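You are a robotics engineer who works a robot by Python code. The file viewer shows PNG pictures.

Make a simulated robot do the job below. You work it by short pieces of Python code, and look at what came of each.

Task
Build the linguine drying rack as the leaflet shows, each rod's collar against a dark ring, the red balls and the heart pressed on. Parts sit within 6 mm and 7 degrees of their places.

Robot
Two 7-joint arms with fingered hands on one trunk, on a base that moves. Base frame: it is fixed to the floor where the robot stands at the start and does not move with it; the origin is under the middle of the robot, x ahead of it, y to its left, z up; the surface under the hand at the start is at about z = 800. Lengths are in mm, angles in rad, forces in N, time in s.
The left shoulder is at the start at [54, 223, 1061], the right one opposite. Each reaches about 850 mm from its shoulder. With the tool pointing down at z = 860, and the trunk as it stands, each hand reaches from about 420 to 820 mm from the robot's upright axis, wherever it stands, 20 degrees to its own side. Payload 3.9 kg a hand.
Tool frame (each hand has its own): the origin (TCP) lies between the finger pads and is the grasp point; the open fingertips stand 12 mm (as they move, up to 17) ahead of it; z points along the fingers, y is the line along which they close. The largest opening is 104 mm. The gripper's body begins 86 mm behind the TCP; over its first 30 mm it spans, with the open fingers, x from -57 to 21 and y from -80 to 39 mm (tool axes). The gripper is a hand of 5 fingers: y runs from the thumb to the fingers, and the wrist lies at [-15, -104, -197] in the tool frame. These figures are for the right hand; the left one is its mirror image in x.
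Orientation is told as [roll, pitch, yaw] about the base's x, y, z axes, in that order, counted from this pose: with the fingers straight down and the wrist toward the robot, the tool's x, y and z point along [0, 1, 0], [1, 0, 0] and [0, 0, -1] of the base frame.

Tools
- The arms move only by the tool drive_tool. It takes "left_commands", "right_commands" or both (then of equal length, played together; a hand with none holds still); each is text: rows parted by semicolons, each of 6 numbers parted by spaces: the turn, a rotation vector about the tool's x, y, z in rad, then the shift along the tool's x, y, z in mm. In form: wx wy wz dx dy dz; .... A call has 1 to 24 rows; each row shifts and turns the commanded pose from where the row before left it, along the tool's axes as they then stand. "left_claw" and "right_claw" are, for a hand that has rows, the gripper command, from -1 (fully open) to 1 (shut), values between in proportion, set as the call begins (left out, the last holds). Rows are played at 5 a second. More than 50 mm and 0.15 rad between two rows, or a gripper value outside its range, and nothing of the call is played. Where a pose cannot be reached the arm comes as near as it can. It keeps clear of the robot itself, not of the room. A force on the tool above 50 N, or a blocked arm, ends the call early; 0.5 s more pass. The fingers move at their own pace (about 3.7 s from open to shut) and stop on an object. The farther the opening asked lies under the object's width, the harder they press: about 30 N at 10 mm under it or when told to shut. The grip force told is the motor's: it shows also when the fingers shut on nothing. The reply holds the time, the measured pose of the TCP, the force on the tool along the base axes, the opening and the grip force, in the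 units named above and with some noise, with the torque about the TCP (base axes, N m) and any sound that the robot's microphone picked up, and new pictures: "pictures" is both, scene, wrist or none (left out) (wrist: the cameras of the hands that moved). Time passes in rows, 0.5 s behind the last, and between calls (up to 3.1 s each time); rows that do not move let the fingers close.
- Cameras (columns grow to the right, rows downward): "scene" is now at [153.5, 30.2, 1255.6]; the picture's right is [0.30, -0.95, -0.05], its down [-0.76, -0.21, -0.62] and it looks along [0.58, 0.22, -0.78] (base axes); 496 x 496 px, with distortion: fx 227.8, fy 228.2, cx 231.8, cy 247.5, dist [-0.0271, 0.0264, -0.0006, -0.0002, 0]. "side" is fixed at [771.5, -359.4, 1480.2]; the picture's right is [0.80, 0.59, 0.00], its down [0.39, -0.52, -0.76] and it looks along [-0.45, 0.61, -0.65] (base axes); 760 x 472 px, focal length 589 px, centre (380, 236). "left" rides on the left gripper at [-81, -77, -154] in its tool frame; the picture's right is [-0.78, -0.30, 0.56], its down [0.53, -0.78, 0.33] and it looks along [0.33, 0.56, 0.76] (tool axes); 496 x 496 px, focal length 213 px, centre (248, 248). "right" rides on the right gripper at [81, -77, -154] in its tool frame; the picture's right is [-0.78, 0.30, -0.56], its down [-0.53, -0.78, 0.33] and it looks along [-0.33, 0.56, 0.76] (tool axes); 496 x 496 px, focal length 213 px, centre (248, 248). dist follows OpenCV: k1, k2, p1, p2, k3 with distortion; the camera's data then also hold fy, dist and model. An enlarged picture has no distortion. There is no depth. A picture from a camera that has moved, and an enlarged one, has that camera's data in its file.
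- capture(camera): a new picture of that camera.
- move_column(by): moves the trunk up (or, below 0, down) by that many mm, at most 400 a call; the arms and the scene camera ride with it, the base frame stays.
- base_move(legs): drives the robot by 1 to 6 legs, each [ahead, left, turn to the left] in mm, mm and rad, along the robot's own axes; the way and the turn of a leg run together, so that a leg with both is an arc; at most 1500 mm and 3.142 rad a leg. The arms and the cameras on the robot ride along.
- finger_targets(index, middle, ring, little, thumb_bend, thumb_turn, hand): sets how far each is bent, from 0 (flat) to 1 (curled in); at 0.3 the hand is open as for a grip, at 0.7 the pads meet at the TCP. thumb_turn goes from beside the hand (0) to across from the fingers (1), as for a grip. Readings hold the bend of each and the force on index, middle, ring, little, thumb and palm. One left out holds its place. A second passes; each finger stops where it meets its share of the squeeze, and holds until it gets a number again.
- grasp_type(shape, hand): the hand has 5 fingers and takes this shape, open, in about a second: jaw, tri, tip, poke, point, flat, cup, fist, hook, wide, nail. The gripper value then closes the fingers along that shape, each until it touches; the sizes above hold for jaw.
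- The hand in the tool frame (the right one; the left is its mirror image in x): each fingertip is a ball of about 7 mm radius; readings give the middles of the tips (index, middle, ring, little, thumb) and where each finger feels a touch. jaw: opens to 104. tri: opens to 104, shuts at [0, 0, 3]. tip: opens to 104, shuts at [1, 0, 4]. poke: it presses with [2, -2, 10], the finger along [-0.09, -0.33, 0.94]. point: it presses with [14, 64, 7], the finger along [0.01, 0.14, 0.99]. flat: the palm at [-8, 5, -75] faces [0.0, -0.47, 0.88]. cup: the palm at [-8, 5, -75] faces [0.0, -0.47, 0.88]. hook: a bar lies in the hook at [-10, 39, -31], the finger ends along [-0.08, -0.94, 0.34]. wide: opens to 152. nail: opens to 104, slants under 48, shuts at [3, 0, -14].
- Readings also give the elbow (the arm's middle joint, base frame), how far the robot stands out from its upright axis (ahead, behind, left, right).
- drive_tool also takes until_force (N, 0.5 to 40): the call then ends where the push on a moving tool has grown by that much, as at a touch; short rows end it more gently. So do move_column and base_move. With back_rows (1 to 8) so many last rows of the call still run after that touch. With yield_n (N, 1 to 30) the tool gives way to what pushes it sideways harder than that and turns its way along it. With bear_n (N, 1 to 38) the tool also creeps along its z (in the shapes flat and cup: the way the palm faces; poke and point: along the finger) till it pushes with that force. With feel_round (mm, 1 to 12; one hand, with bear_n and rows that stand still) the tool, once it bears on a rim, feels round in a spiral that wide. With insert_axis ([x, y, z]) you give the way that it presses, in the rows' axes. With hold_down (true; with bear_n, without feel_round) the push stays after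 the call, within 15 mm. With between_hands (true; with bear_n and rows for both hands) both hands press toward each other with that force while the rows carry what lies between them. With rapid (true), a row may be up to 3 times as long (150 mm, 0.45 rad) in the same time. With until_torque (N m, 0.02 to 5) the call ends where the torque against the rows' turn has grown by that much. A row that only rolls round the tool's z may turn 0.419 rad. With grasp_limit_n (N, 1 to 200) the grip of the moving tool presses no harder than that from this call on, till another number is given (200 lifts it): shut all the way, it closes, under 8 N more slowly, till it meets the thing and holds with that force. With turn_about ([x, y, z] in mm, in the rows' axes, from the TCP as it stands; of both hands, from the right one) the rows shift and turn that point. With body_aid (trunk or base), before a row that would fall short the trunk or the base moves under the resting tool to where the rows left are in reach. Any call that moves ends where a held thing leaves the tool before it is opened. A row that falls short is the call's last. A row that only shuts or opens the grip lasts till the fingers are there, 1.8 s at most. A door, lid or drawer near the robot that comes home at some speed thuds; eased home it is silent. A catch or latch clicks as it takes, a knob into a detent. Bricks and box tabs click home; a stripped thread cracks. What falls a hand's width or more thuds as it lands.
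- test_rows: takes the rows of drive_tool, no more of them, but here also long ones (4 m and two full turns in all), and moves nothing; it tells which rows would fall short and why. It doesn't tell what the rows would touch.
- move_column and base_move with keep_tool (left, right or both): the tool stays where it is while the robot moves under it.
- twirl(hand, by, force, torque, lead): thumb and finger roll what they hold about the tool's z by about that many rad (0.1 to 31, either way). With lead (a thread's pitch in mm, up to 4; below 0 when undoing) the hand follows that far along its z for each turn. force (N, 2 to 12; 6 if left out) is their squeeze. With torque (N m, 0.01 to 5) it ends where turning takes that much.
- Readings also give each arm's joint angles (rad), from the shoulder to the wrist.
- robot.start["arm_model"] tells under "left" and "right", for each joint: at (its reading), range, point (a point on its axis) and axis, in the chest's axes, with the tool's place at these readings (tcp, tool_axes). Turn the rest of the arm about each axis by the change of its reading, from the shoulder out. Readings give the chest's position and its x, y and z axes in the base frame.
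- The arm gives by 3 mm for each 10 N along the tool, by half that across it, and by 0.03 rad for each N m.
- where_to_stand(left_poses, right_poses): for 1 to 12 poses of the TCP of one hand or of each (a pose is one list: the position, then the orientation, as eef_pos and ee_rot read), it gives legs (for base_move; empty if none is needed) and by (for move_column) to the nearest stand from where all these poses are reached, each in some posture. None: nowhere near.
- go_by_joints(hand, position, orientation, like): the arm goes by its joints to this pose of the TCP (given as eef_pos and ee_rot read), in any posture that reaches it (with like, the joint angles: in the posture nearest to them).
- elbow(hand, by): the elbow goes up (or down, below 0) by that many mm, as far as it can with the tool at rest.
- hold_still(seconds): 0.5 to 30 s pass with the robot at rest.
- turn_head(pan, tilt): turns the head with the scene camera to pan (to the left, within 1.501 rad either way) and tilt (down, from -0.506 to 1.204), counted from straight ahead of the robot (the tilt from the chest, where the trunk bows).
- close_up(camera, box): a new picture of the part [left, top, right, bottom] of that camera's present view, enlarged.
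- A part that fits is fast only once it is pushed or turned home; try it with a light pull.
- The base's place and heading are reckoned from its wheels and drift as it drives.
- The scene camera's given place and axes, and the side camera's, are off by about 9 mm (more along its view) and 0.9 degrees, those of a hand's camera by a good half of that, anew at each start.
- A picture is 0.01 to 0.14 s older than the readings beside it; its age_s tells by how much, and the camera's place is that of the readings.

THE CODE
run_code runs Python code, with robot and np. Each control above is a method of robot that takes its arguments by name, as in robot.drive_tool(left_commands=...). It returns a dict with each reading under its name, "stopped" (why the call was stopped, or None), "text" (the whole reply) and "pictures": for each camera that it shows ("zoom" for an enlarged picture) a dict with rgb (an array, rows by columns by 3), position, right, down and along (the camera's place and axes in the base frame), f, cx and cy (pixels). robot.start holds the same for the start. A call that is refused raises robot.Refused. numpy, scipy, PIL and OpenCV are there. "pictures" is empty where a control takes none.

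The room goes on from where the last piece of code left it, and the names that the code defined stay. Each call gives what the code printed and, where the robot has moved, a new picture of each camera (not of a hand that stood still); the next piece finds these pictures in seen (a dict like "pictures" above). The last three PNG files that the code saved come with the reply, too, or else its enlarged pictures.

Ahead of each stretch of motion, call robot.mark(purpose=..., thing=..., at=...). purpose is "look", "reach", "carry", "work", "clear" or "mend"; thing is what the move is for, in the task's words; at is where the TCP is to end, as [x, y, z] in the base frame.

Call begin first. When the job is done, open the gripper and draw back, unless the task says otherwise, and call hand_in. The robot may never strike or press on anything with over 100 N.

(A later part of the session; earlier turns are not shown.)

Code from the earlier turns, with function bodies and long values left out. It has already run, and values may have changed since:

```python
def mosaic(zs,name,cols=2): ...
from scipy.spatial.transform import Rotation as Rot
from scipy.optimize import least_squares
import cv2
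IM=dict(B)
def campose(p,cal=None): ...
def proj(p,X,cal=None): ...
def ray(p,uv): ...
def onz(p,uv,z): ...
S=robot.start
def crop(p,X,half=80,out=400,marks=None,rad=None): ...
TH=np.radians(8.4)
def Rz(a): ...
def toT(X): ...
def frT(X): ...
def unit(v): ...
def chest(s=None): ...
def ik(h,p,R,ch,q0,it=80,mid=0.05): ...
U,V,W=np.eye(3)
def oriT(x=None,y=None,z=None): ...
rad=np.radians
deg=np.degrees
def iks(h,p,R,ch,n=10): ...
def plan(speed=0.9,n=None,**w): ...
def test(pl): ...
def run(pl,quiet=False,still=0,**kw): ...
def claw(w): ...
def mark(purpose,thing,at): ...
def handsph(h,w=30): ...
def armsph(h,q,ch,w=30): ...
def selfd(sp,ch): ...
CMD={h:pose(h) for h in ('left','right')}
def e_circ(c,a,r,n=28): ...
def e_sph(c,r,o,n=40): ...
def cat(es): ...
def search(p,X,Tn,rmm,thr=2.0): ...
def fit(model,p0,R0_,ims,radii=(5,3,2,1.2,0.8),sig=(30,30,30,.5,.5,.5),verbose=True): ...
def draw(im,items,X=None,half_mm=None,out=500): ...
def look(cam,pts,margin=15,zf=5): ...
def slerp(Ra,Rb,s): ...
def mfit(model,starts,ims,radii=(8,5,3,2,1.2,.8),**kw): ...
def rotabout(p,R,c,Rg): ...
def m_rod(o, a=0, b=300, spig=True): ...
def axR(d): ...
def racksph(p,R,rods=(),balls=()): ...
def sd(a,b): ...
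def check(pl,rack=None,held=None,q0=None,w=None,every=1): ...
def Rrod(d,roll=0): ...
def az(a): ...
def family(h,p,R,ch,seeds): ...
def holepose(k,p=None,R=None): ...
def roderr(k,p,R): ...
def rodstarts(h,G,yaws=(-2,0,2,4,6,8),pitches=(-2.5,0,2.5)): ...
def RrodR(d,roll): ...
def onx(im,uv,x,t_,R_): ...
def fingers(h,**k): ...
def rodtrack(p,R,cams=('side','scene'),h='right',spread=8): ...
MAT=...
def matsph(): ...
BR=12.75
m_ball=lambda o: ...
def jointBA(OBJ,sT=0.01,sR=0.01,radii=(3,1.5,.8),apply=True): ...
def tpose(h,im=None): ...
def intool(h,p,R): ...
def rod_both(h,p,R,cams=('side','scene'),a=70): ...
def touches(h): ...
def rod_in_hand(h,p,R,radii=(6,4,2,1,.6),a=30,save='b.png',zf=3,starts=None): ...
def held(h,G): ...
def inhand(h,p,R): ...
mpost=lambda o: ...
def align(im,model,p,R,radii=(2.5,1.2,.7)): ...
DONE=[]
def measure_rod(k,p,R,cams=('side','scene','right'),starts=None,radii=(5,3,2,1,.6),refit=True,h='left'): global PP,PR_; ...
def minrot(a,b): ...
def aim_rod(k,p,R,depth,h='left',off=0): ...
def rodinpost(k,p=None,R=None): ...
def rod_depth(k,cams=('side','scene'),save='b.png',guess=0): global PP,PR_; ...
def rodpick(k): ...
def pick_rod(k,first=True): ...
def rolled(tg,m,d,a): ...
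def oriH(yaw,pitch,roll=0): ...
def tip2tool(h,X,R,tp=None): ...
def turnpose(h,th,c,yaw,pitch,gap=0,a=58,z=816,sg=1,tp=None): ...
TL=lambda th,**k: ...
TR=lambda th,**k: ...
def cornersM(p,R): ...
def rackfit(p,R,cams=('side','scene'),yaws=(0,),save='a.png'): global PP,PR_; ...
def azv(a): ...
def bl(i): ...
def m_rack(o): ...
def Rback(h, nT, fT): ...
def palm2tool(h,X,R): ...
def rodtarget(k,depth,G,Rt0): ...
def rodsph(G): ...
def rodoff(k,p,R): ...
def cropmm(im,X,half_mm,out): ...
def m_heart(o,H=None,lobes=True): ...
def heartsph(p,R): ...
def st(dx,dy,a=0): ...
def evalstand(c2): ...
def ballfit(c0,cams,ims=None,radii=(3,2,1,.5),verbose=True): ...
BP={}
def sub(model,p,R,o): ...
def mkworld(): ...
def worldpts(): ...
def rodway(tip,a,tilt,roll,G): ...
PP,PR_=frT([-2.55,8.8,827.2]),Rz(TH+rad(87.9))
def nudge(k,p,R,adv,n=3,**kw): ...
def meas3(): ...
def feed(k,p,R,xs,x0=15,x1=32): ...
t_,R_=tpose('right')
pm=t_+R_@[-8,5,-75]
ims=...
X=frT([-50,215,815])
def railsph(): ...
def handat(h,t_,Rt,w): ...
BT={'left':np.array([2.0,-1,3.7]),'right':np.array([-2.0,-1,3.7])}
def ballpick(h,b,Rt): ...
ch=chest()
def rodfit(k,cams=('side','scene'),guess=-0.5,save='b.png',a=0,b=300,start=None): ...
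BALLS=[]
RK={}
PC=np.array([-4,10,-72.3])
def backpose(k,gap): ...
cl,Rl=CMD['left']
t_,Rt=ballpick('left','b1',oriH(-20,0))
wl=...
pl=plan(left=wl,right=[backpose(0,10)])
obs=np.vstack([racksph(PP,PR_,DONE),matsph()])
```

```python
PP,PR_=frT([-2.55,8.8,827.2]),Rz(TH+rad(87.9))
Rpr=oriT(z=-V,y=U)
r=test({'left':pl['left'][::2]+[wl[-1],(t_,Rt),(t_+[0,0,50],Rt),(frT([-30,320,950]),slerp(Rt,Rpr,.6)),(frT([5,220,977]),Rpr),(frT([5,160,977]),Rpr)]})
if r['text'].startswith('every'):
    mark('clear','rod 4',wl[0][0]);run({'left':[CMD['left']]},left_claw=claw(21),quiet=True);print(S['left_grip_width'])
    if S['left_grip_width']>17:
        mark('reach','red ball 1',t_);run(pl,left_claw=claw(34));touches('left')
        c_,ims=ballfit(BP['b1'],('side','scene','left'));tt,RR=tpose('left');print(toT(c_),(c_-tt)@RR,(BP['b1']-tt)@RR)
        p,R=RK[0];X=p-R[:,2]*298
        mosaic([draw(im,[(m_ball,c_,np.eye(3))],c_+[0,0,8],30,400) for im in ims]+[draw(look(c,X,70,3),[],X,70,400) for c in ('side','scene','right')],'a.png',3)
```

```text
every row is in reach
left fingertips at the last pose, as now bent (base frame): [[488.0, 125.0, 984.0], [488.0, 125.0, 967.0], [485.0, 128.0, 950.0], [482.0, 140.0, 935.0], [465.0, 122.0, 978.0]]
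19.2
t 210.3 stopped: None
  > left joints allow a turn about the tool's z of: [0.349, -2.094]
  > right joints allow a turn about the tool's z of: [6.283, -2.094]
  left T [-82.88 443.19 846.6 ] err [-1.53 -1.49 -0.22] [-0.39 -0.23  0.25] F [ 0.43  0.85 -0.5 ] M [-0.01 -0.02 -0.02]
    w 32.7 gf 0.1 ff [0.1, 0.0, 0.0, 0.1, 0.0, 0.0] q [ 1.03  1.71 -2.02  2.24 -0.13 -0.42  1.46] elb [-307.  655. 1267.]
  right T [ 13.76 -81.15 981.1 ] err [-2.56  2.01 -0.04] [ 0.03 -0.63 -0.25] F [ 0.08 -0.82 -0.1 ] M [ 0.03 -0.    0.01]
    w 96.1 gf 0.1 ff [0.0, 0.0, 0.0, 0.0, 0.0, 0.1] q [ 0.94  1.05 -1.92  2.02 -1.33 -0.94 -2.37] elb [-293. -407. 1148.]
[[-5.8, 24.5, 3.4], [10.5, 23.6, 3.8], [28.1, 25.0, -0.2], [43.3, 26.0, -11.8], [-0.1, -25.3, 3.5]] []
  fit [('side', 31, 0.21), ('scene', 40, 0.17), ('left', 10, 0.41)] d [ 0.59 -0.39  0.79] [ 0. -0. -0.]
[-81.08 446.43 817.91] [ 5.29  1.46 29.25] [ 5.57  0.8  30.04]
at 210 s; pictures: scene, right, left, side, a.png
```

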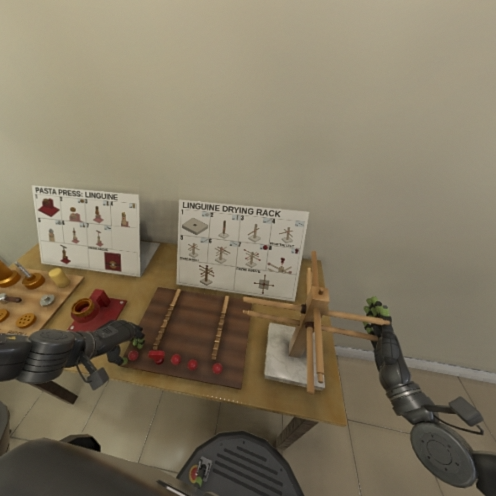

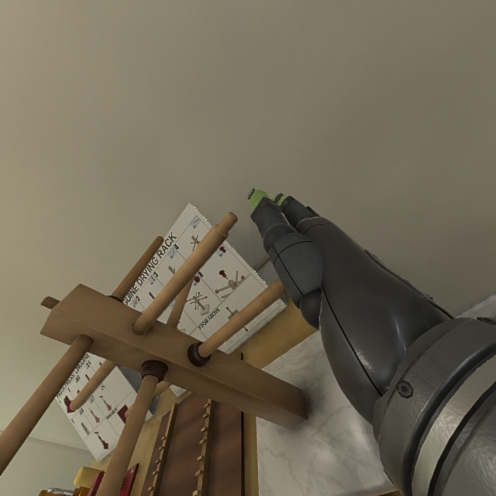

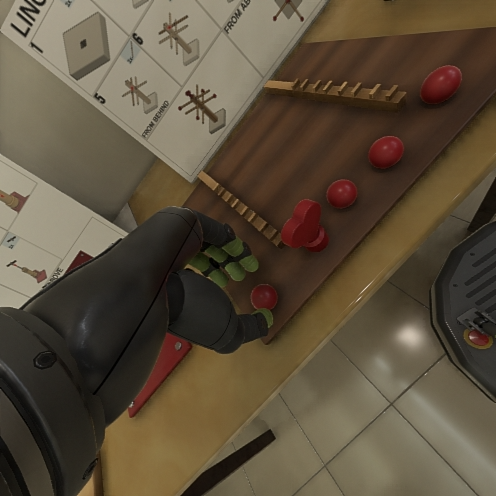

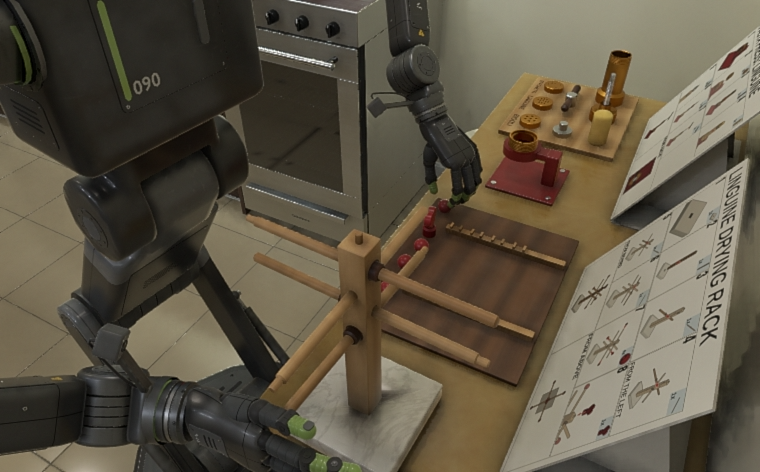

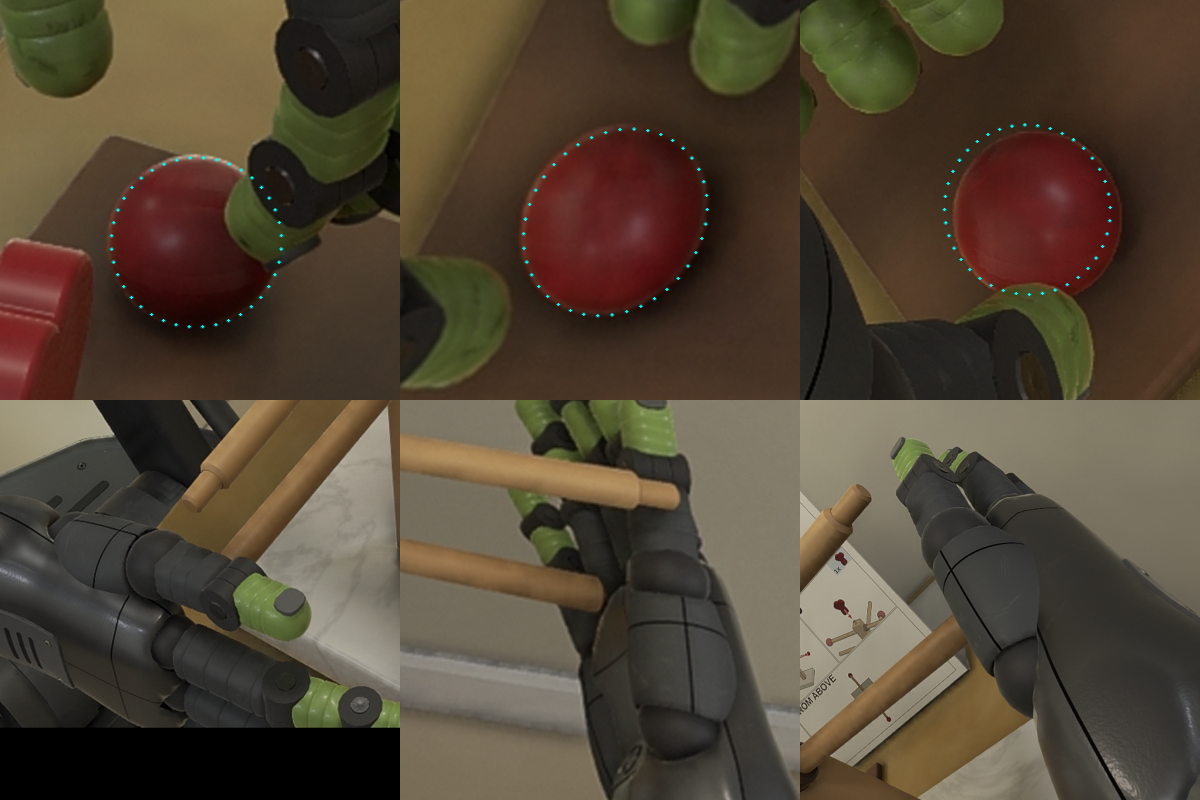

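```python
def redness(im):
    if '_red' not in im or im['_red'].shape!=im['rgb'].shape[:2]:
        a=cv2.GaussianBlur(im['rgb'].astype('float32'),(0,0),1.0);im['_red']=((a[...,0]-2*a[...,1]+a[...,2])/(a.sum(2)+25)).astype('float32')
    return im['_red']
def rededge(im,c,rng_=5):
    o,Rc=campose(im);P,_=e_sph(c,BR,o,72);cc=P.mean(0);N=(P-cc)/np.linalg.norm(P-cc,axis=1)[:,None];s=np.arange(-rng_,rng_+.01,.1)
    u=(proj(im,P[:,None]+s[None,:,None]*N[:,None])-.5).astype('float32');v=cv2.remap(redness(im),u[...,0],u[...,1],cv2.INTER_LINEAR,borderValue=0)
    out=[]
    for i in range(len(P)):
        k=np.nonzero((v[i,:-1]>.2)&(v[i,1:]<=.2))[0]
        if len(k): out.append(u[i,k[np.argmin(np.abs(s[k]))]]+.5)
    return np.array([ray(im,a)[1] for a in out]).reshape(-1,3)
def redfit(ims,c0,sig=3.,verbose=True):
    c=np.array(c0,float)
    for rg,fs in ((6,1.),(3,.4),(1.5,.15)):
        dat=[(campose(im)[0],rededge(im,c,rg)) for im in ims]
        def rs(c): return [np.linalg.norm(np.cross(D,c-o),axis=1)-BR for o,D in dat]
        def rr(c):
            e=np.concatenate(rs(c));f=np.where(e<0,fs*.7,fs*1.5);return np.r_[np.sign(e)*f*np.sqrt(np.log1p((e/f)**2)),(c-c0)/sig*.5]
        c=least_squares(rr,c).x
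    if verbose: print('  red',[(im['cam'],int((np.abs(e)<.3).sum()),round(float(np.median(e)),2) if len(e) else None) for im,e in zip(ims,rs(c))],'d',(c-c0)@Rz(TH))
    return c
def ball_in_tool(c,save=None,sig=1.):
    im=look('left',c,25,4);cc=redfit([im],c,sig);tt,RR=tpose('left',im);print('  in tool',(cc-tt)@RR,'by pose',(c-tt)@RR)
    if save: mosaic([draw(im,[(m_ball,cc,np.eye(3))]+[(lambda o:[e_sph(np.zeros(3),7,o,24)],tt+RR@np.array(f),np.eye(3)) for f in S['left_fingertips']],cc,40,500)],save,1)
    return (cc-tt)@RR
BP['b1']=c_
a=ball_in_tool(BP['b1'],'a.png');ball_in_tool(BP['b1'],None,5)
redfit(ims[:2],c_);
```

```text
red [('left', 56, -0.12)] d [-1.55 -0.06 -1.44]
  in tool [ 4.72  0.01 30.68] by pose [ 5.29  1.46 29.25]
  red [('left', 59, -0.02)] d [-1.    0.26 -2.58]
  in tool [ 5.21  0.42 31.83] by pose [ 5.29  1.46 29.25]
  red [('side', 30, -0.15), ('scene', 44, -0.22)] d [-0.01  0.02  0.13]
at 210 s; pictures: a.png
```

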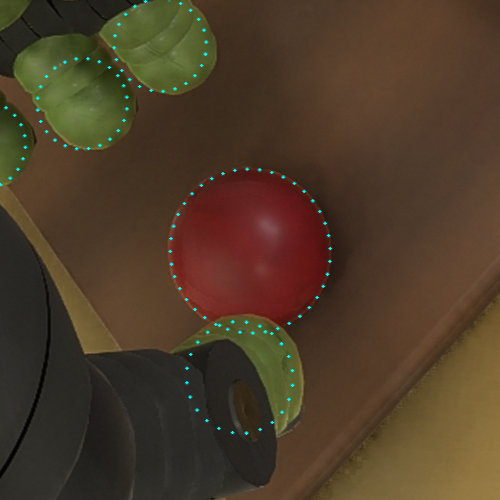

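```python
def redfit(ims,c0,sig=3.,verbose=True):
    c=np.array(c0,float)
    for rg,fs in ((6,1.),(3,.4),(1.5,.15)):
        dat=[(campose(im)[0],rededge(im,c,rg)) for im in ims]
        def rs(c): return [np.linalg.norm(np.cross(D,c-o),axis=1)-(BR-.17) for o,D in dat]
        def rr(c):
            e=np.concatenate(rs(c));f=np.where(e<0,fs*.7,fs*1.5);return np.r_[np.sign(e)*f*np.sqrt(np.log1p((e/f)**2)),(c-c0)/sig*.5]
        c=least_squares(rr,c).x
    if verbose: print('  red',[(im['cam'],int((np.abs(e)<.3).sum()),round(float(np.median(e)),2) if len(e) else None) for im,e in zip(ims,rs(c))],'d',(c-c0)@Rz(TH))
    return c
BT['left']=np.array([1.8,-.3,4.1])
def pick_ball(b):
    a=ball_in_tool(BP[b]);c,Rc=CMD['left'];e=a-BT['left']
    run({'left':[(c+Rc@(e*[f,f,g]),Rc) for f,g in ((.6,.22),(1,.6),(1,.87),(1,1))]},quiet=True)
    a=ball_in_tool(BP[b],'b.png');c,Rc=CMD['left'];e=a-BT['left'];print(S['left_force'],S['left_finger forces'])
    if np.abs(e).max()>3.2: print('off');return False
    c=c+Rc@e*.85
    if np.abs(e).max()>1.2:
        run({'left':[(c,Rc)]},quiet=True);a=ball_in_tool(BP[b],'b.png');e=a-BT['left']
        if np.abs(e).max()>1.6: print('off');return False
        c=c+Rc@e*.6
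    run({'left':[(c,Rc)]*5},left_claw=1.0,grasp_limit_n=7.5);touches('left');ball_in_tool(BP[b],'a.png')
    return sum(S['left_finger forces'][:3])>3
ok=pick_ball('b1')
```

```text
red [('left', 60, 0.01)] d [-1.92 -0.3  -0.79]
  in tool [ 4.37 -0.25 30.03] by pose [ 5.29  1.46 29.25]
  red [('left', 43, -0.15)] d [-1.07  0.38 -0.73]
  in tool [ 1.21 -0.57  4.15] by pose [1.21 0.57 3.43]
[0.3, -1.2, 0.8] [0.1, 0.0, 0.0, 0.0, 0.0, 0.0]
t 213.4 stopped: None
  > left joints allow a turn about the tool's z of: [0.349, -2.094]
  left T [-82.08 445.9  819.5 ] err [-1.26 -0.79 -1.34] [-0.15 -0.25  0.43] F [0.27 0.47 1.4 ] M [ 0.03  0.02 -0.02]
    w 16.9 gf 5.1 ff [2.8, 2.9, 0.0, 0.0, 5.6, 0.0] q [ 1.04  1.64 -2.1   2.17 -0.31 -0.43  1.64] elb [-292.  650. 1249.]
[[-5.9, 13.9, 4.3], [11.2, 15.1, 3.7], [28.2, 7.9, -0.9], [43.0, 10.2, -12.3], [0.0, -17.9, 2.8]] ['left_touch: [[-5.6, 9.8, 3.8], [9.0, 9.6, 3.5], -, -, [0.7, -12.8, 3.0]]']
  red [('left', 27, -0.38)] d [-1.05  0.44 -0.62]
  in tool [ 1.77 -0.21  3.61] by pose [1.71 0.93 3.  ]
at 213 s; pictures: scene, left, side, b.png, a.png
```

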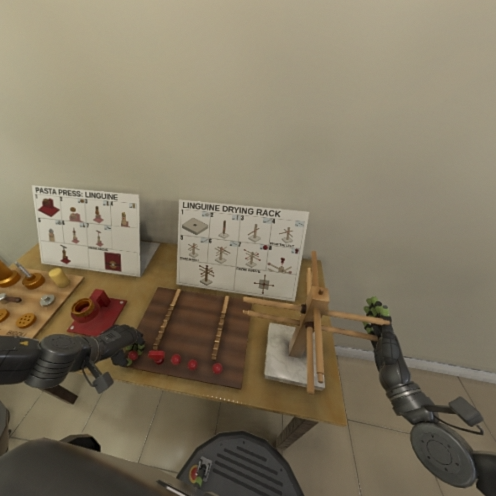

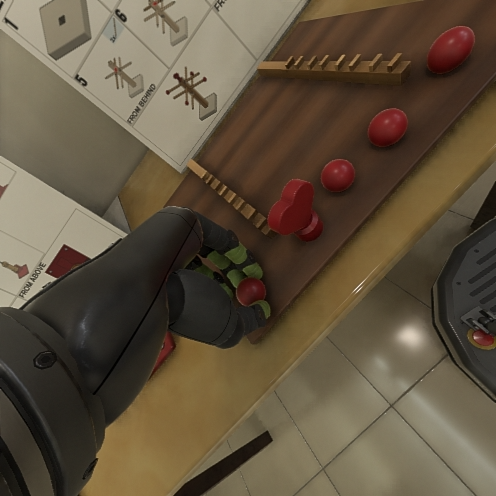

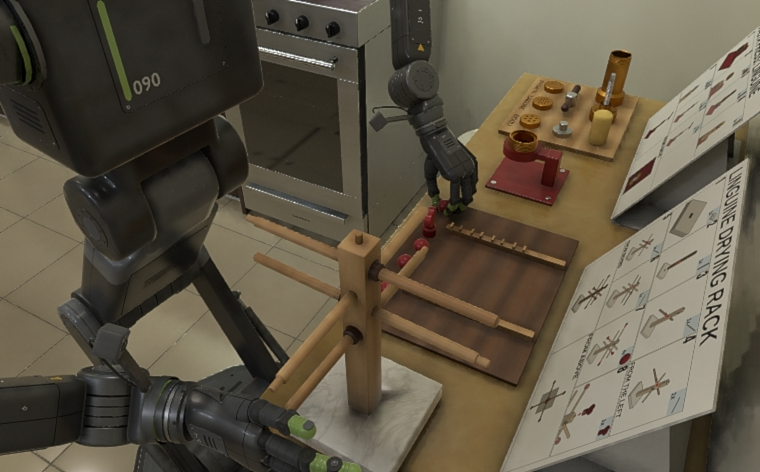

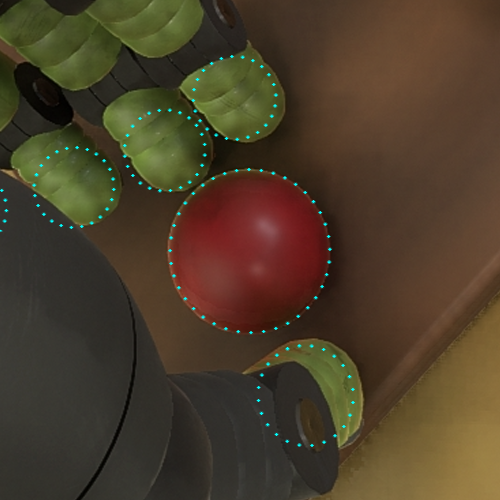

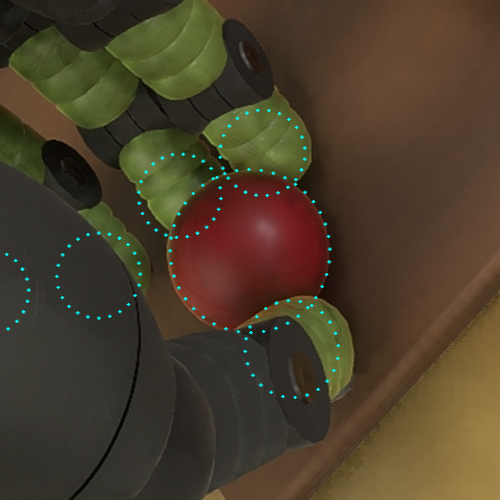

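```python
BF=11.1
def Rpress(k,roll=0):
    dT=RK[k][1][:,2]@Rz(TH);y=unit(U-dT*(dT@U));return oriT(z=-dT,y=y)@Rz(rad(roll))
def ballpre(k,gap,roll=0):
    p,R=RK[k];Rt=Rpress(k,roll);return p+R[:,2]*(BF+gap)-Rt@BT['left'],Rt
c,Rc=CMD['left'];tg=ballpre(0,12,-20);print(tg[1].T@Rz(TH))
wl=[(c+[0,0,40],Rc),(frT([-55,400,905]),slerp(Rc,tg[1],.3)),(frT([-10,270,965]),slerp(Rc,tg[1],.85)),(tg[0]+Rz(TH)@[0,30,0],tg[1]),tg]
pl=plan(left=wl,speed=.8);MAT.pop('b1',None);obs=np.vstack([racksph(PP,PR_,DONE),matsph()])
check(pl,obs,every=2);r=test(pl)
mark('carry','red ball 1',ballpre(0,-12,-20)[0])
run({'left':[(c+[0,0,z],Rc) for z in (2,6,9)]});touches('left');tt,RR=tpose('left');ball_in_tool(tt+RR@BT['left'],'a.png')
```

```text
[[-0.34  0.02 -0.94]
 [ 0.94 -0.06 -0.34]
 [-0.06 -1.    0.  ]]
0 l [-81.0, 447.0, 838.0] e0 m0.31 self130 leaf212 low825 rack34 arms438
2 l [-74.0, 436.0, 884.0] e0 m0.25 self140 leaf226 low870 rack35 arms443
4 l [-63.0, 415.0, 896.0] e0 m0.31 self163 leaf217 low877 rack34 arms441
6 l [-51.0, 392.0, 911.0] e0 m0.37 self187 leaf209 low886 rack40 arms420
8 l [-41.0, 365.0, 926.0] e0 m0.42 self207 leaf203 low896 rack58 arms391
10 l [-31.0, 335.0, 941.0] e0 m0.45 self223 leaf199 low902 rack67 arms361
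12 l [-20.0, 301.0, 954.0] e0 m0.16 self226 leaf195 low909 rack81 arms328
14 l [-7.0, 263.0, 968.0] e60 m0.02 self222 leaf183 low942 rack87 arms291
16 l [9.0, 219.0, 979.0] e150 m0.02 self213 leaf180 low993 rack50 arms262
18 l [9.0, 184.0, 979.0] e171 m0.02 self196 leaf183 low1006 rack37 arms235
{'left': array([-1.13,  2.51,  0.08,  2.09,  1.8 ,  1.22,  1.47])}
every row is in reach
left fingertips at the last pose, as now bent (base frame): [[493.0, 149.0, 981.0], [488.0, 149.0, 964.0], [476.0, 151.0, 951.0], [472.0, 163.0, 936.0], [461.0, 147.0, 986.0]]
t 214.3 stopped: None
  > left joints allow a turn about the tool's z of: [0.349, -2.094]
  left T [-80.54 445.37 829.8 ] err [ 0.28 -1.32 -0.04] [-0.15 -0.25  0.43] F [-0.92 -0.07 -0.3 ] M [-0.02 -0.01  0.02]
    w 14.4 gf 5.3 ff [2.1, 2.9, 0.1, 0.1, 5.1, 0.0] q [ 1.04  1.67 -2.08  2.2  -0.24 -0.43  1.58] elb [-297.  653. 1256.]
[[-5.9, 13.9, 4.3], [11.2, 15.1, 3.7], [28.2, 7.9, -0.9], [43.0, 10.2, -12.3], [0.8, -18.2, 4.3]] ['left_touch: [[-4.3, 8.8, 4.0], [9.1, 10.1, 4.3], -, -, [1.5, -14.0, 3.0]]']
  red [('left', 28, -0.3)] d [-0.72  0.88 -0.43]
  in tool [ 2.39 -1.28  4.52] by pose [ 1.8 -0.3  4.1]
at 214 s; pictures: scene, left, side, a.png
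```

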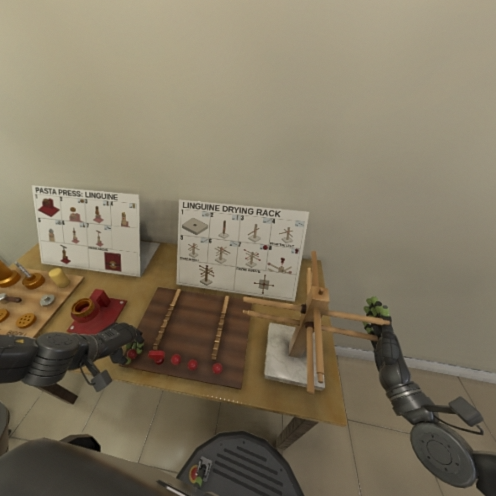

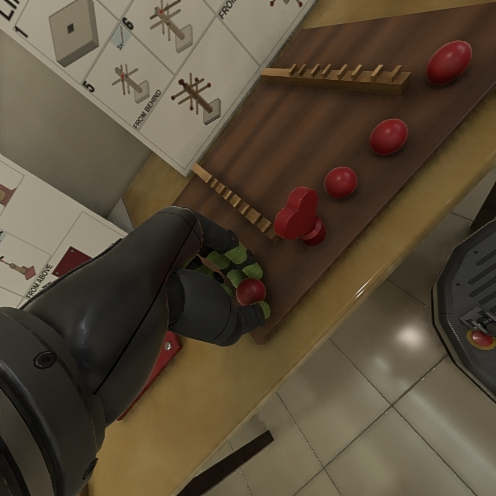

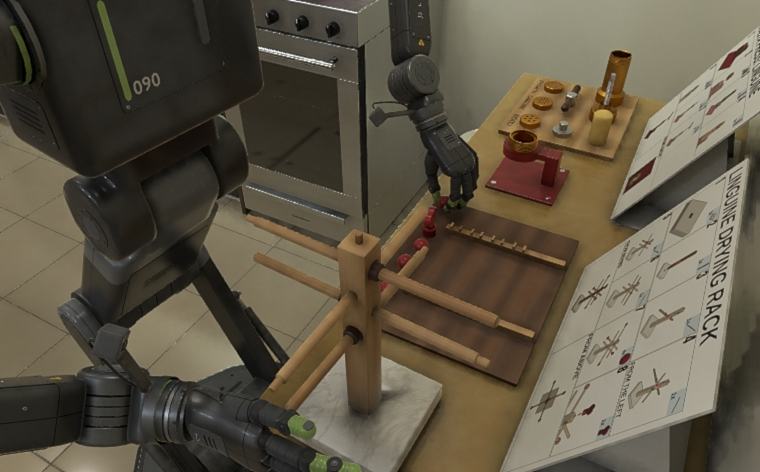

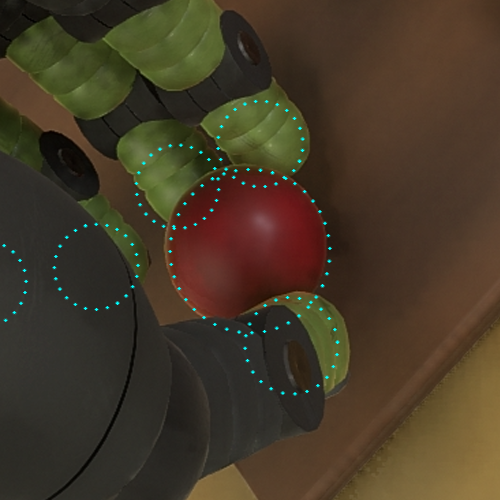

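```python
def qtraj(h,seq,q=None,every=3,mid=0.03,pr=True):
    ch=chest();q=np.array(S[h+'_joint angles']) if q is None else q;mx=0;mm_=9;em=0
    for i,w_ in enumerate(seq):
        q1,e,mm,P=ik(h,*w_,ch,q,12,mid);mx=max(mx,np.abs(q1-q).max());q=q1;mm_=min(mm_,mm);em=max(em,e)
        if pr and (i%every==0 or i==len(seq)-1): print('   ',i,q.round(2),'e%.0f'%e,'elb',toT(P[3]).round(),'wr',toT(P[5]).round())
    return q,mx,mm_,em
c,Rc=CMD['left']
def ballpath(tg):
    c,Rc=CMD['left']
    return [(c+[0,0,35],Rc),(frT([-55,400,905]),slerp(Rc,tg[1],.3)),(frT([-10,275,965]),slerp(Rc,tg[1],.85)),(tg[0]+Rz(TH)@[0,30,0],tg[1]),tg]
for roll in (-20,0,20,40):
    pl=plan(left=ballpath(ballpre(0,12,roll)),speed=.8);print(roll,qtraj('left',pl['left'])[1:])
```

```text
0 [ 0.97  1.71 -1.96  2.23 -0.11 -0.4   1.45] e0 elb [-308.  652. 1266.] wr [-174.  497. 1044.]
    3 [ 0.71  1.78 -1.56  2.24  0.47 -0.21  1.18] e0 elb [-314.  650. 1295.] wr [-149.  511. 1082.]
    6 [-0.13  1.81 -0.8   2.14  0.93  0.11  1.1 ] e0 elb [-261.  640. 1319.] wr [-121.  523. 1077.]
    9 [-0.5   1.82 -0.46  2.07  0.82  0.34  1.51] e0 elb [-233.  633. 1312.] wr [-103.  522. 1063.]
    12 [-0.95  1.7   0.06  2.03  0.73  0.4   1.83] e0 elb [-236.  639. 1265.] wr [ -93.  499. 1038.]
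    15 [-1.13  2.18  0.08  2.03  1.48  0.95  1.53] e105 elb [-114.  564. 1319.] wr [ -55.  446. 1046.]
    18 [-1.13  2.51  0.08  2.09  1.8   1.22  1.47] e171 elb [ -56.  480. 1351.] wr [ -40.  382. 1065.]
-20 (np.float64(0.3603246527903653), np.float64(0.020000000000000018), np.float64(170.7630067005174))
    0 [ 0.97  1.71 -1.95  2.23 -0.11 -0.4   1.45] e0 elb [-309.  652. 1266.] wr [-174.  497. 1044.]
    3 [ 0.76  1.79 -1.63  2.22  0.33 -0.13  1.27] e0 elb [-318.  651. 1293.] wr [-152.  518. 1077.]
    6 [ 0.45  1.73 -1.34  2.11  0.48  0.17  1.4 ] e0 elb [-293.  649. 1290.] wr [-129.  531. 1064.]
    9 [ 0.39  1.64 -1.27  2.03  0.54  0.39  1.56] e0 elb [-277.  649. 1261.] wr [-112.  526. 1039.]
    12 [ 0.37  1.47 -1.24  1.97  0.68  0.53  1.62] e0 elb [-259.  642. 1212.] wr [ -98.  494. 1002.]
    15 [ 0.36  1.23 -1.2   1.92  0.84  0.58  1.6 ] e0 elb [-235.  617. 1140.] wr [-83. 423. 964.]
    17 [ 0.34  1.15 -1.16  1.95  0.91  0.49  1.49] e0 elb [-230.  604. 1116.] wr [-83. 388. 964.]
0 (np.float64(0.21020245107927502), np.float64(0.22781423535964773), np.float64(0.0011018421116404332))
    0 [ 0.97  1.71 -1.95  2.23 -0.11 -0.4   1.45] e0 elb [-308.  652. 1266.] wr [-174.  497. 1044.]
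    3 [ 0.9   1.8  -1.78  2.21  0.14 -0.09  1.38] e0 elb [-327.  651. 1287.] wr [-158.  522. 1072.]
    6 [ 1.08  1.74 -1.94  2.08  0.33  0.24  1.37] e0 elb [-316.  653. 1267.] wr [-136.  539. 1052.]
    9 [ 0.98  1.6  -1.9   1.97  0.62  0.54  1.27] e0 elb [-279.  649. 1247.] wr [-117.  534. 1018.]
    12 [ 0.81  1.42 -1.78  1.88  0.81  0.79  1.26] e0 elb [-236.  635. 1206.] wr [-97. 498. 974.]
    15 [ 0.68  1.16 -1.63  1.78  0.93  0.94  1.27] e0 elb [-195.  601. 1141.] wr [-72. 422. 929.]
    17 [ 0.64  1.09 -1.56  1.81  0.97  0.86  1.19] e0 elb [-189.  589. 1122.] wr [-72. 387. 929.]
20 (np.float64(0.18722978473412205), np.float64(0.22874747814916274), np.float64(0.0007293991624403142))
    0 [ 0.97  1.71 -1.95  2.23 -0.11 -0.4   1.45] e0 elb [-309.  652. 1266.] wr [-174.  497. 1044.]
    3 [ 1.07  1.81 -1.94  2.2  -0.03 -0.05  1.47] e0 elb [-338.  652. 1280.] wr [-163.  525. 1067.]
    6 [ 1.49  1.78 -2.33  2.05  0.23  0.32  1.3 ] e0 elb [-335.  653. 1247.] wr [-142.  545. 1040.]
    9 [ 1.25  1.57 -2.22  1.91  0.68  0.72  1.02] e0 elb [-269.  647. 1240.] wr [-118.  540. 1000.]
    12 [ 0.93  1.34 -1.95  1.78  0.82  1.03  1.01] e0 elb [-214.  626. 1195.] wr [-88. 502. 950.]
    15 [ 0.76  1.06 -1.74  1.63  0.86  1.21  1.06] e0 elb [-172.  582. 1126.] wr [-50. 421. 900.]
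    17 [ 0.7   1.   -1.65  1.65  0.86  1.12  1.02] e0 elb [-169.  570. 1109.] wr [-50. 386. 900.]
40 (np.float64(0.20438002666665933), np.float64(0.2076476709360744), np.float64(0.0007938288463923474))
at 214 s; pictures: none, as the robot has not moved
```

```python
BT2=np.array([2.3,-1.1,4.3])
def ballpre(k,gap,roll=10):
    p,R=RK[k];Rt=Rpress(k,roll);return p+R[:,2]*(BF+gap)-Rt@BT2,Rt
pl=plan(left=ballpath(ballpre(0,13)),speed=.8)
check(pl,obs,every=4);r=test(pl)
if r['text'].startswith('every'):
    run(pl);touches('left');tt,RR=tpose('left');a=ball_in_tool(tt+RR@BT2);bc=tt+RR@a
    ims=[look(c,np.array([bc,RK[0][0]-RK[0][1][:,2]*40]),25,{'side':6,'scene':6,'right':6}.get(c,3)) for c in ('side','scene','left','right')]
    mosaic([draw(im,[],bc+RR[:,2]*10,32,560) for im in ims],'a.png',2)
```

```text
0 l [-81.0, 447.0, 847.0] e0 m0.29 self129 leaf217 low834 rack34 arms439
4 l [-61.0, 411.0, 899.0] e0 m0.34 self166 leaf217 low880 rack33 arms436
8 l [-38.0, 358.0, 930.0] e0 m0.48 self199 leaf202 low901 rack60 arms383
12 l [-15.0, 290.0, 960.0] e0 m0.59 self211 leaf186 low918 rack83 arms316
16 l [9.0, 197.0, 980.0] e0 m0.64 self188 leaf169 low889 rack23 arms227
17 l [9.0, 185.0, 980.0] e0 m0.63 self181 leaf169 low889 rack12 arms216
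{'left': array([ 0.55,  1.14, -1.44,  1.88,  0.98,  0.7 ,  1.31])}
every row is in reach
left fingertips at the last pose, as now bent (base frame): [[491.0, 150.0, 989.0], [495.0, 150.0, 973.0], [490.0, 154.0, 955.0], [495.0, 166.0, 940.0], [459.0, 147.0, 976.0]]
t 218.4 stopped: None
  > left joints allow a turn about the tool's z of: [5.934, -1.047]
  left T [ 12.45 184.49 980.6 ] err [ 3.34 -0.9   1.1 ] [-0.16  0.1   0.37] F [-0.42 -0.14 -0.7 ] M [-0.01 -0.01  0.01]
    w 13.4 gf 4.9 ff [3.2, 2.3, 0.0, 0.1, 5.0, 0.0] q [ 0.75  1.13 -1.69  1.89  1.11  0.78  1.23] elb [-181.  597. 1139.]
[[-5.9, 13.9, 4.3], [11.2, 15.1, 3.7], [28.2, 7.9, -0.9], [43.0, 10.2, -12.3], [0.8, -18.2, 4.3]] ['left_touch: [[-4.5, 9.3, 3.3], [10.1, 10.6, 3.5], -, -, [1.8, -12.4, 2.6]]']
  red [('left', 21, -0.33)] d [-0.14 -0.05 -0.34]
  in tool [ 2.61 -1.3   4.36] by pose [ 2.3 -1.1  4.3]
at 218 s; pictures: scene, left, side, a.png
```

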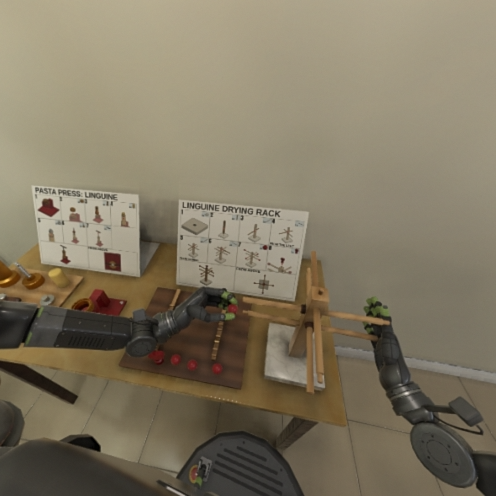

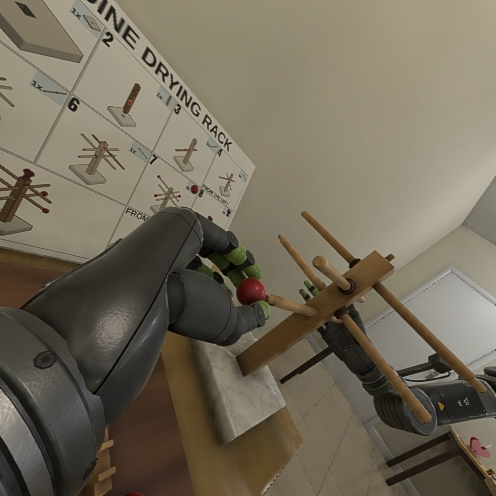

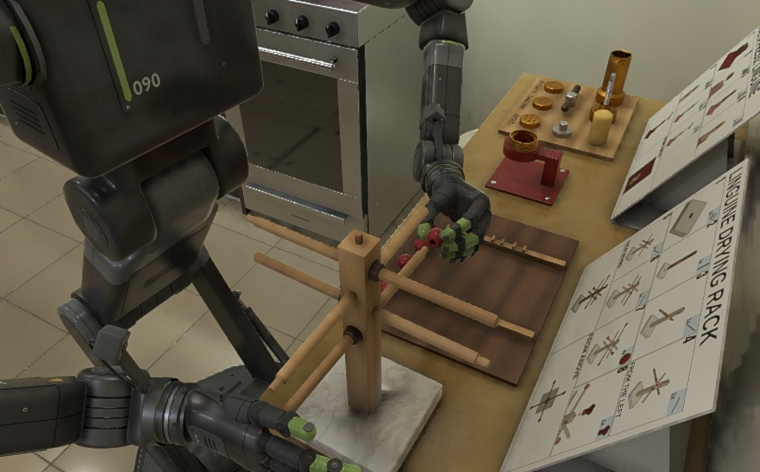

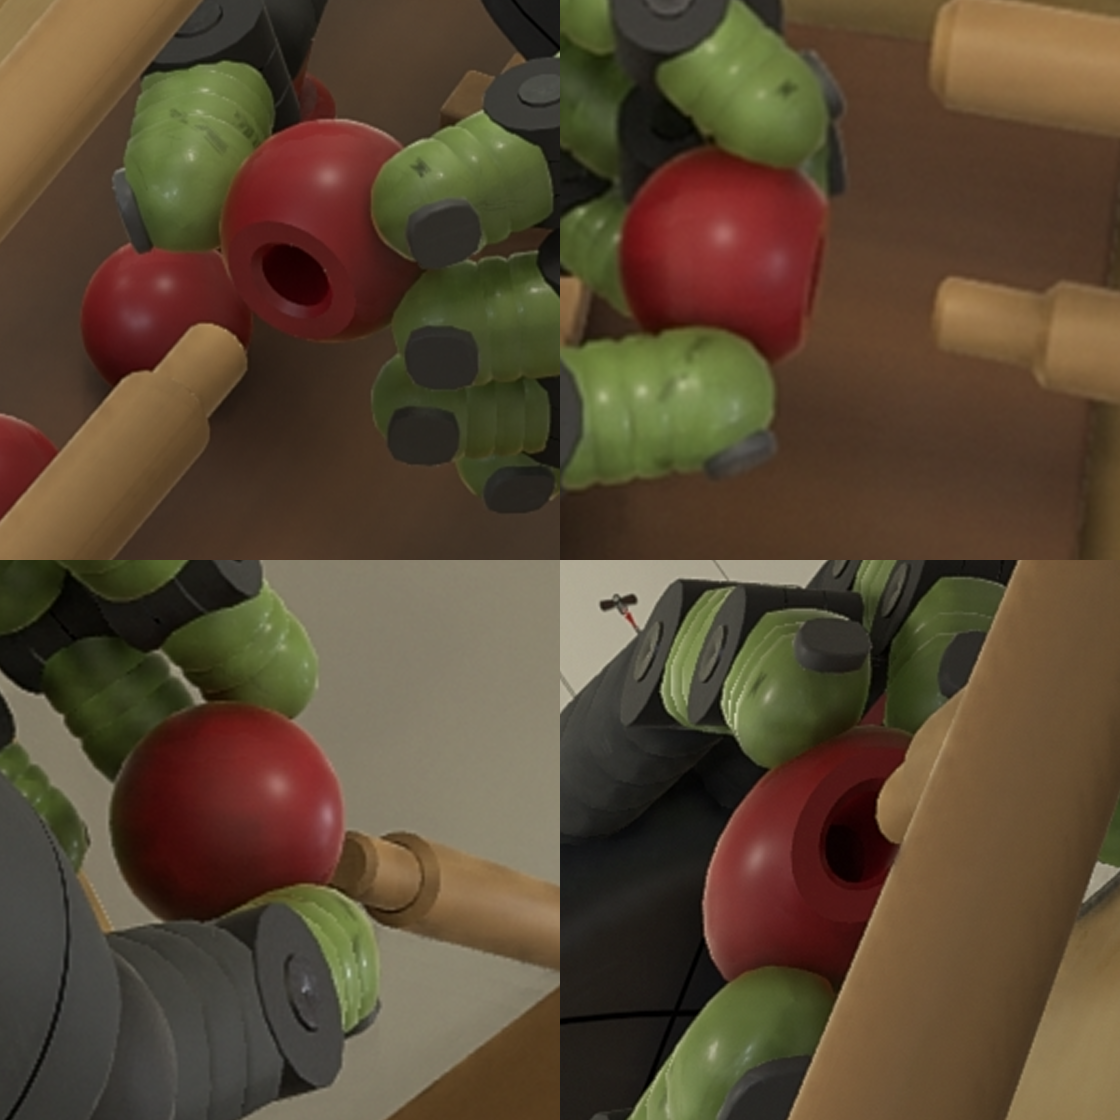

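```python
BM=dict(f=10.3,r1=7.5,r2=5.2)
def m_bhole(o,B_=None):
    B_=B_ or BM;out=[]
    if unit(o-W*B_['f'])[2]>0.25: out=[e_circ(W*B_['f'],W,B_['r2'],28),e_circ(W*B_['f'],W,B_['r1'],28)]
    return out
def m_ball2(o):
    P,Tn=e_sph(np.zeros(3),BR,o,48);k=P[:,2]<BM['f']-.5;return [(P[k],Tn[k])]+m_bhole(o)
def tipocc(h='left'):
    tt,RR=tpose(h);return np.array([np.r_[tt+RR@np.array(f),6.5] for f in S[h+'_fingertips']])
def tiplook(k,bc,cams=('side','scene','left'),a=0):
    p,R=RK[k];ims=[look(c,np.array([bc,p-R[:,2]*70]),25,{'side':6,'scene':6,'right':6}.get(c,3)) for c in cams]
    oc=np.vstack([tipocc(),racksph(PP,PR_,[j for j in DONE if j!=k],BALLS)]);mm=lambda o:m_rod(o,a,80)
    for im in ims: im['occ']=np.vstack([oc,np.r_[bc,13.5]])
    p,R=fit(mm,p,R,ims[:2],(3,2,1,.5),sig=(5,5,5,.003,.003,1e-4))
    print('  shifts',[align(im,mm,p,R,(3,2,1,.5)).round(1).tolist() for im in ims],[align(im,mm,p,R,(1,.5)).round(1).tolist() for im in ims])
    for im in ims: im['occ']=np.vstack([oc]+[np.r_[p-R[:,2]*x,4.5 if x<12 else 6.5] for x in np.arange(3,40,3)])
    return p,R,ims
p,R,ims=tiplook(0,bc);print(toT(p),toT(RK[0][0]))
bc=redfit(ims,bc)
ims[0]['occ']=np.array([[0,0,0,1.]])
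im=ims[0];x=np.array([0,0,10.3,7.5,5.2])
for rmm in (1.5,1,.6,.4):
    def pts(x):
        Rb=RR@Rot.from_rotvec([x[0],x[1],0]).as_matrix();P,Tn=cat(m_bhole(np.array([0,0,500.]),dict(f=np.sqrt(BR**2-x[3]**2),r1=x[3],r2=x[4])));return bc+P@Rb.T,Tn@Rb.T
    ok,u,n,sc=search(im,*pts(x),rmm,1.0);fs=max(.1,rmm/4)
    def rr(x):
        e=(((proj(im,pts(x)[0])-u)*n).sum(1)/sc)[ok];return np.r_[np.sign(e)*fs*np.sqrt(np.log1p((e/fs)**2)),x[2]-10.3]
    x=least_squares(rr,x).x
print(deg(x[:2]),x[2:],np.sqrt(BR**2-x[3]**2));BM.update(f=np.sqrt(BR**2-x[3]**2),r1=x[3],r2=x[4]);Rb=RR@Rot.from_rotvec([x[0],x[1],0]).as_matrix()
mosaic([draw(im,[(m_ball2,bc,Rb),(lambda o:m_rod(o,0,80),p,R)],bc+RR[:,2]*10,28,520) for im in ims],'a.png',3)
```

```text
fit [('side', 41, 0.16), ('scene', 59, 0.12)] d [ 0.95 -0.95  0.02] [-0.01 -0.01  0.  ]
  shifts [[-0.3, -0.7, -0.5], [-0.1, -0.0, 0.1], [0.5, -0.0, 0.9]] [[-0.0, -0.1, 0.0], [-0.1, -0.0, 0.1], [-0.1, 0.0, 0.1]]
[  7.54 157.05 978.  ] [  6.59 157.09 977.05]
  red [('side', 15, -0.46), ('scene', 16, -0.18), ('left', 15, -0.26)] d [ 0.16  2.44 -0.3 ]
[-3.23  3.46] [10.3   8.21  5.27] 9.753925769067964
at 218 s; pictures: a.png
```

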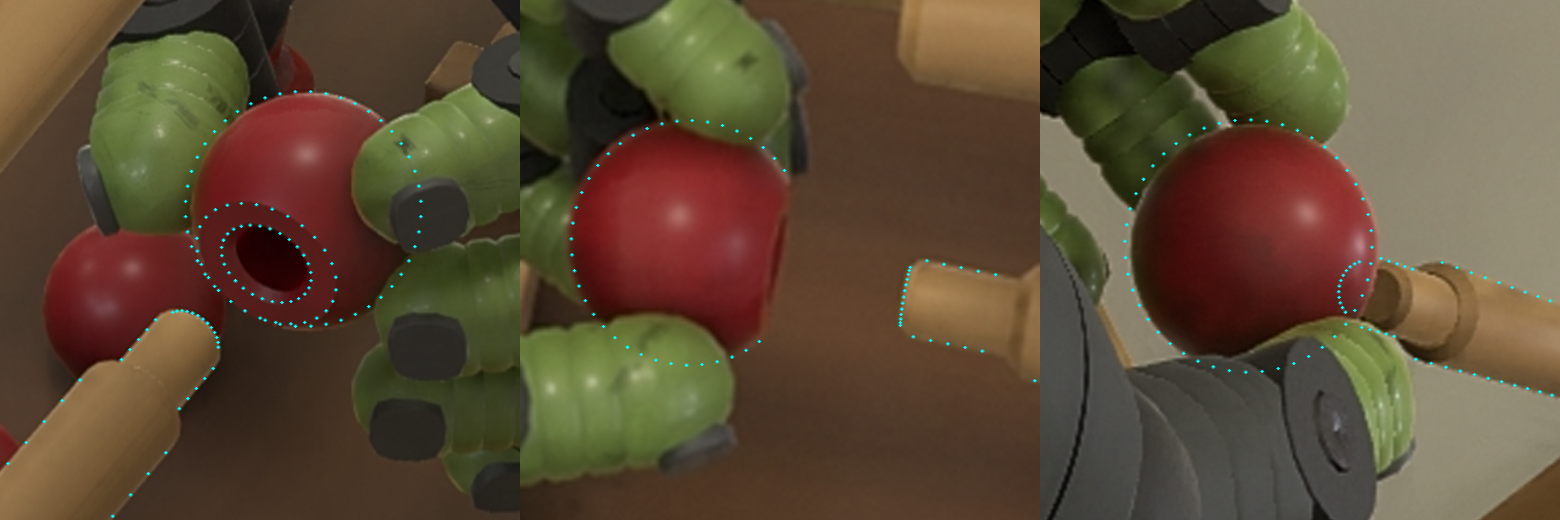

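```python
BM=dict(a=12.3,b=12.9,f=9.8,r1=8.0,r2=5.2)
def m_ball3(o,B_=None,mask=None):
    B_=B_ or BM;s=np.array([B_['a'],B_['a'],B_['b']]);P,Tn=e_sph(np.zeros(3),1.,o/s,56);P=P*s;Tn=Tn*s;Tn/=np.linalg.norm(Tn,axis=1)[:,None]
    k=(P[:,2]<B_['f']-1.5) if mask is None else mask[0]
    hv=unit(o-W*B_['f'])[2] if mask is None else mask[1]
    out=[(P[k],Tn[k])]
    if hv>0.25: out+=[e_circ(W*B_['f'],W,B_['r2'],28),e_circ(W*B_['f'],W,B_['r1'],28)]
    elif hv>0.03:
        P2,T2=e_circ(W*B_['f'],W,B_['r1'],28);k2=(P2[:,:2]@unit(o*[1,1,0])[:2]<-3) if mask is None else mask[2];out.append((P2[k2],T2[k2]))
    m_ball3.mask=(k,hv,k2 if 0.03<hv<=0.25 else None)
    return out
keys=list(BM);oc=tipocc()
for im in ims: im['occ']=oc*[1,1,1,1.1]
c_,R_=bc.copy(),Rb.copy()
for rmm in (1.5,1,.7,.5,.4):
    x=np.r_[np.zeros(5),[BM[k] for k in keys]];masks=[]
    for im in ims: m_ball3((campose(im)[0]-c_)@R_);masks.append(m_ball3.mask)
    def PR(x): return c_+x[:3],R_@Rot.from_rotvec([x[3],x[4],0]).as_matrix()
    def pts(x,i):
        cc,Rq=PR(x);P,Tn=cat(m_ball3((campose(ims[i])[0]-cc)@Rq,dict(zip(keys,x[5:])),masks[i]));return cc+P@Rq.T,Tn@Rq.T
    dat=[search(ims[i],*pts(x,i),rmm,1.0) for i in range(3)];fs=max(.1,rmm/4)
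    def rr(x):
        e=np.concatenate([(((proj(ims[i],pts(x,i)[0])-u)*n).sum(1)/sc)[ok] for i,(ok,u,n,sc) in enumerate(dat)]);return np.sign(e)*fs*np.sqrt(np.log1p((e/fs)**2))
    x=least_squares(rr,x,x_scale=[1,1,1,.05,.05,1,1,1,1,1]).x;c_,R_=PR(x);BM.update(zip(keys,x[5:]))
print(BM,toT(c_),'axis in tool',deg(R_[:,2]@RR)[:2],'centre in tool',(c_-tt)@RR,[int(d[0].sum()) for d in dat])
mosaic([draw(im,[(m_ball3,c_,R_),(lambda o:m_rod(o,0,80),p,R)],bc+RR[:,2]*8,22,520) for im in ims],'a.png',3)
```

```text
{'a': np.float64(12.104582662379897), 'b': np.float64(14.610255336552415), 'f': np.float64(8.952202664376863), 'r1': np.float64(8.366435385037795), 'r2': np.float64(5.346567630287292)} [  9.84 179.97 978.94] axis in tool [4.17 2.87] centre in tool [ 2.69 -1.18  2.93] [78, 24, 48]
at 218 s; pictures: a.png
```

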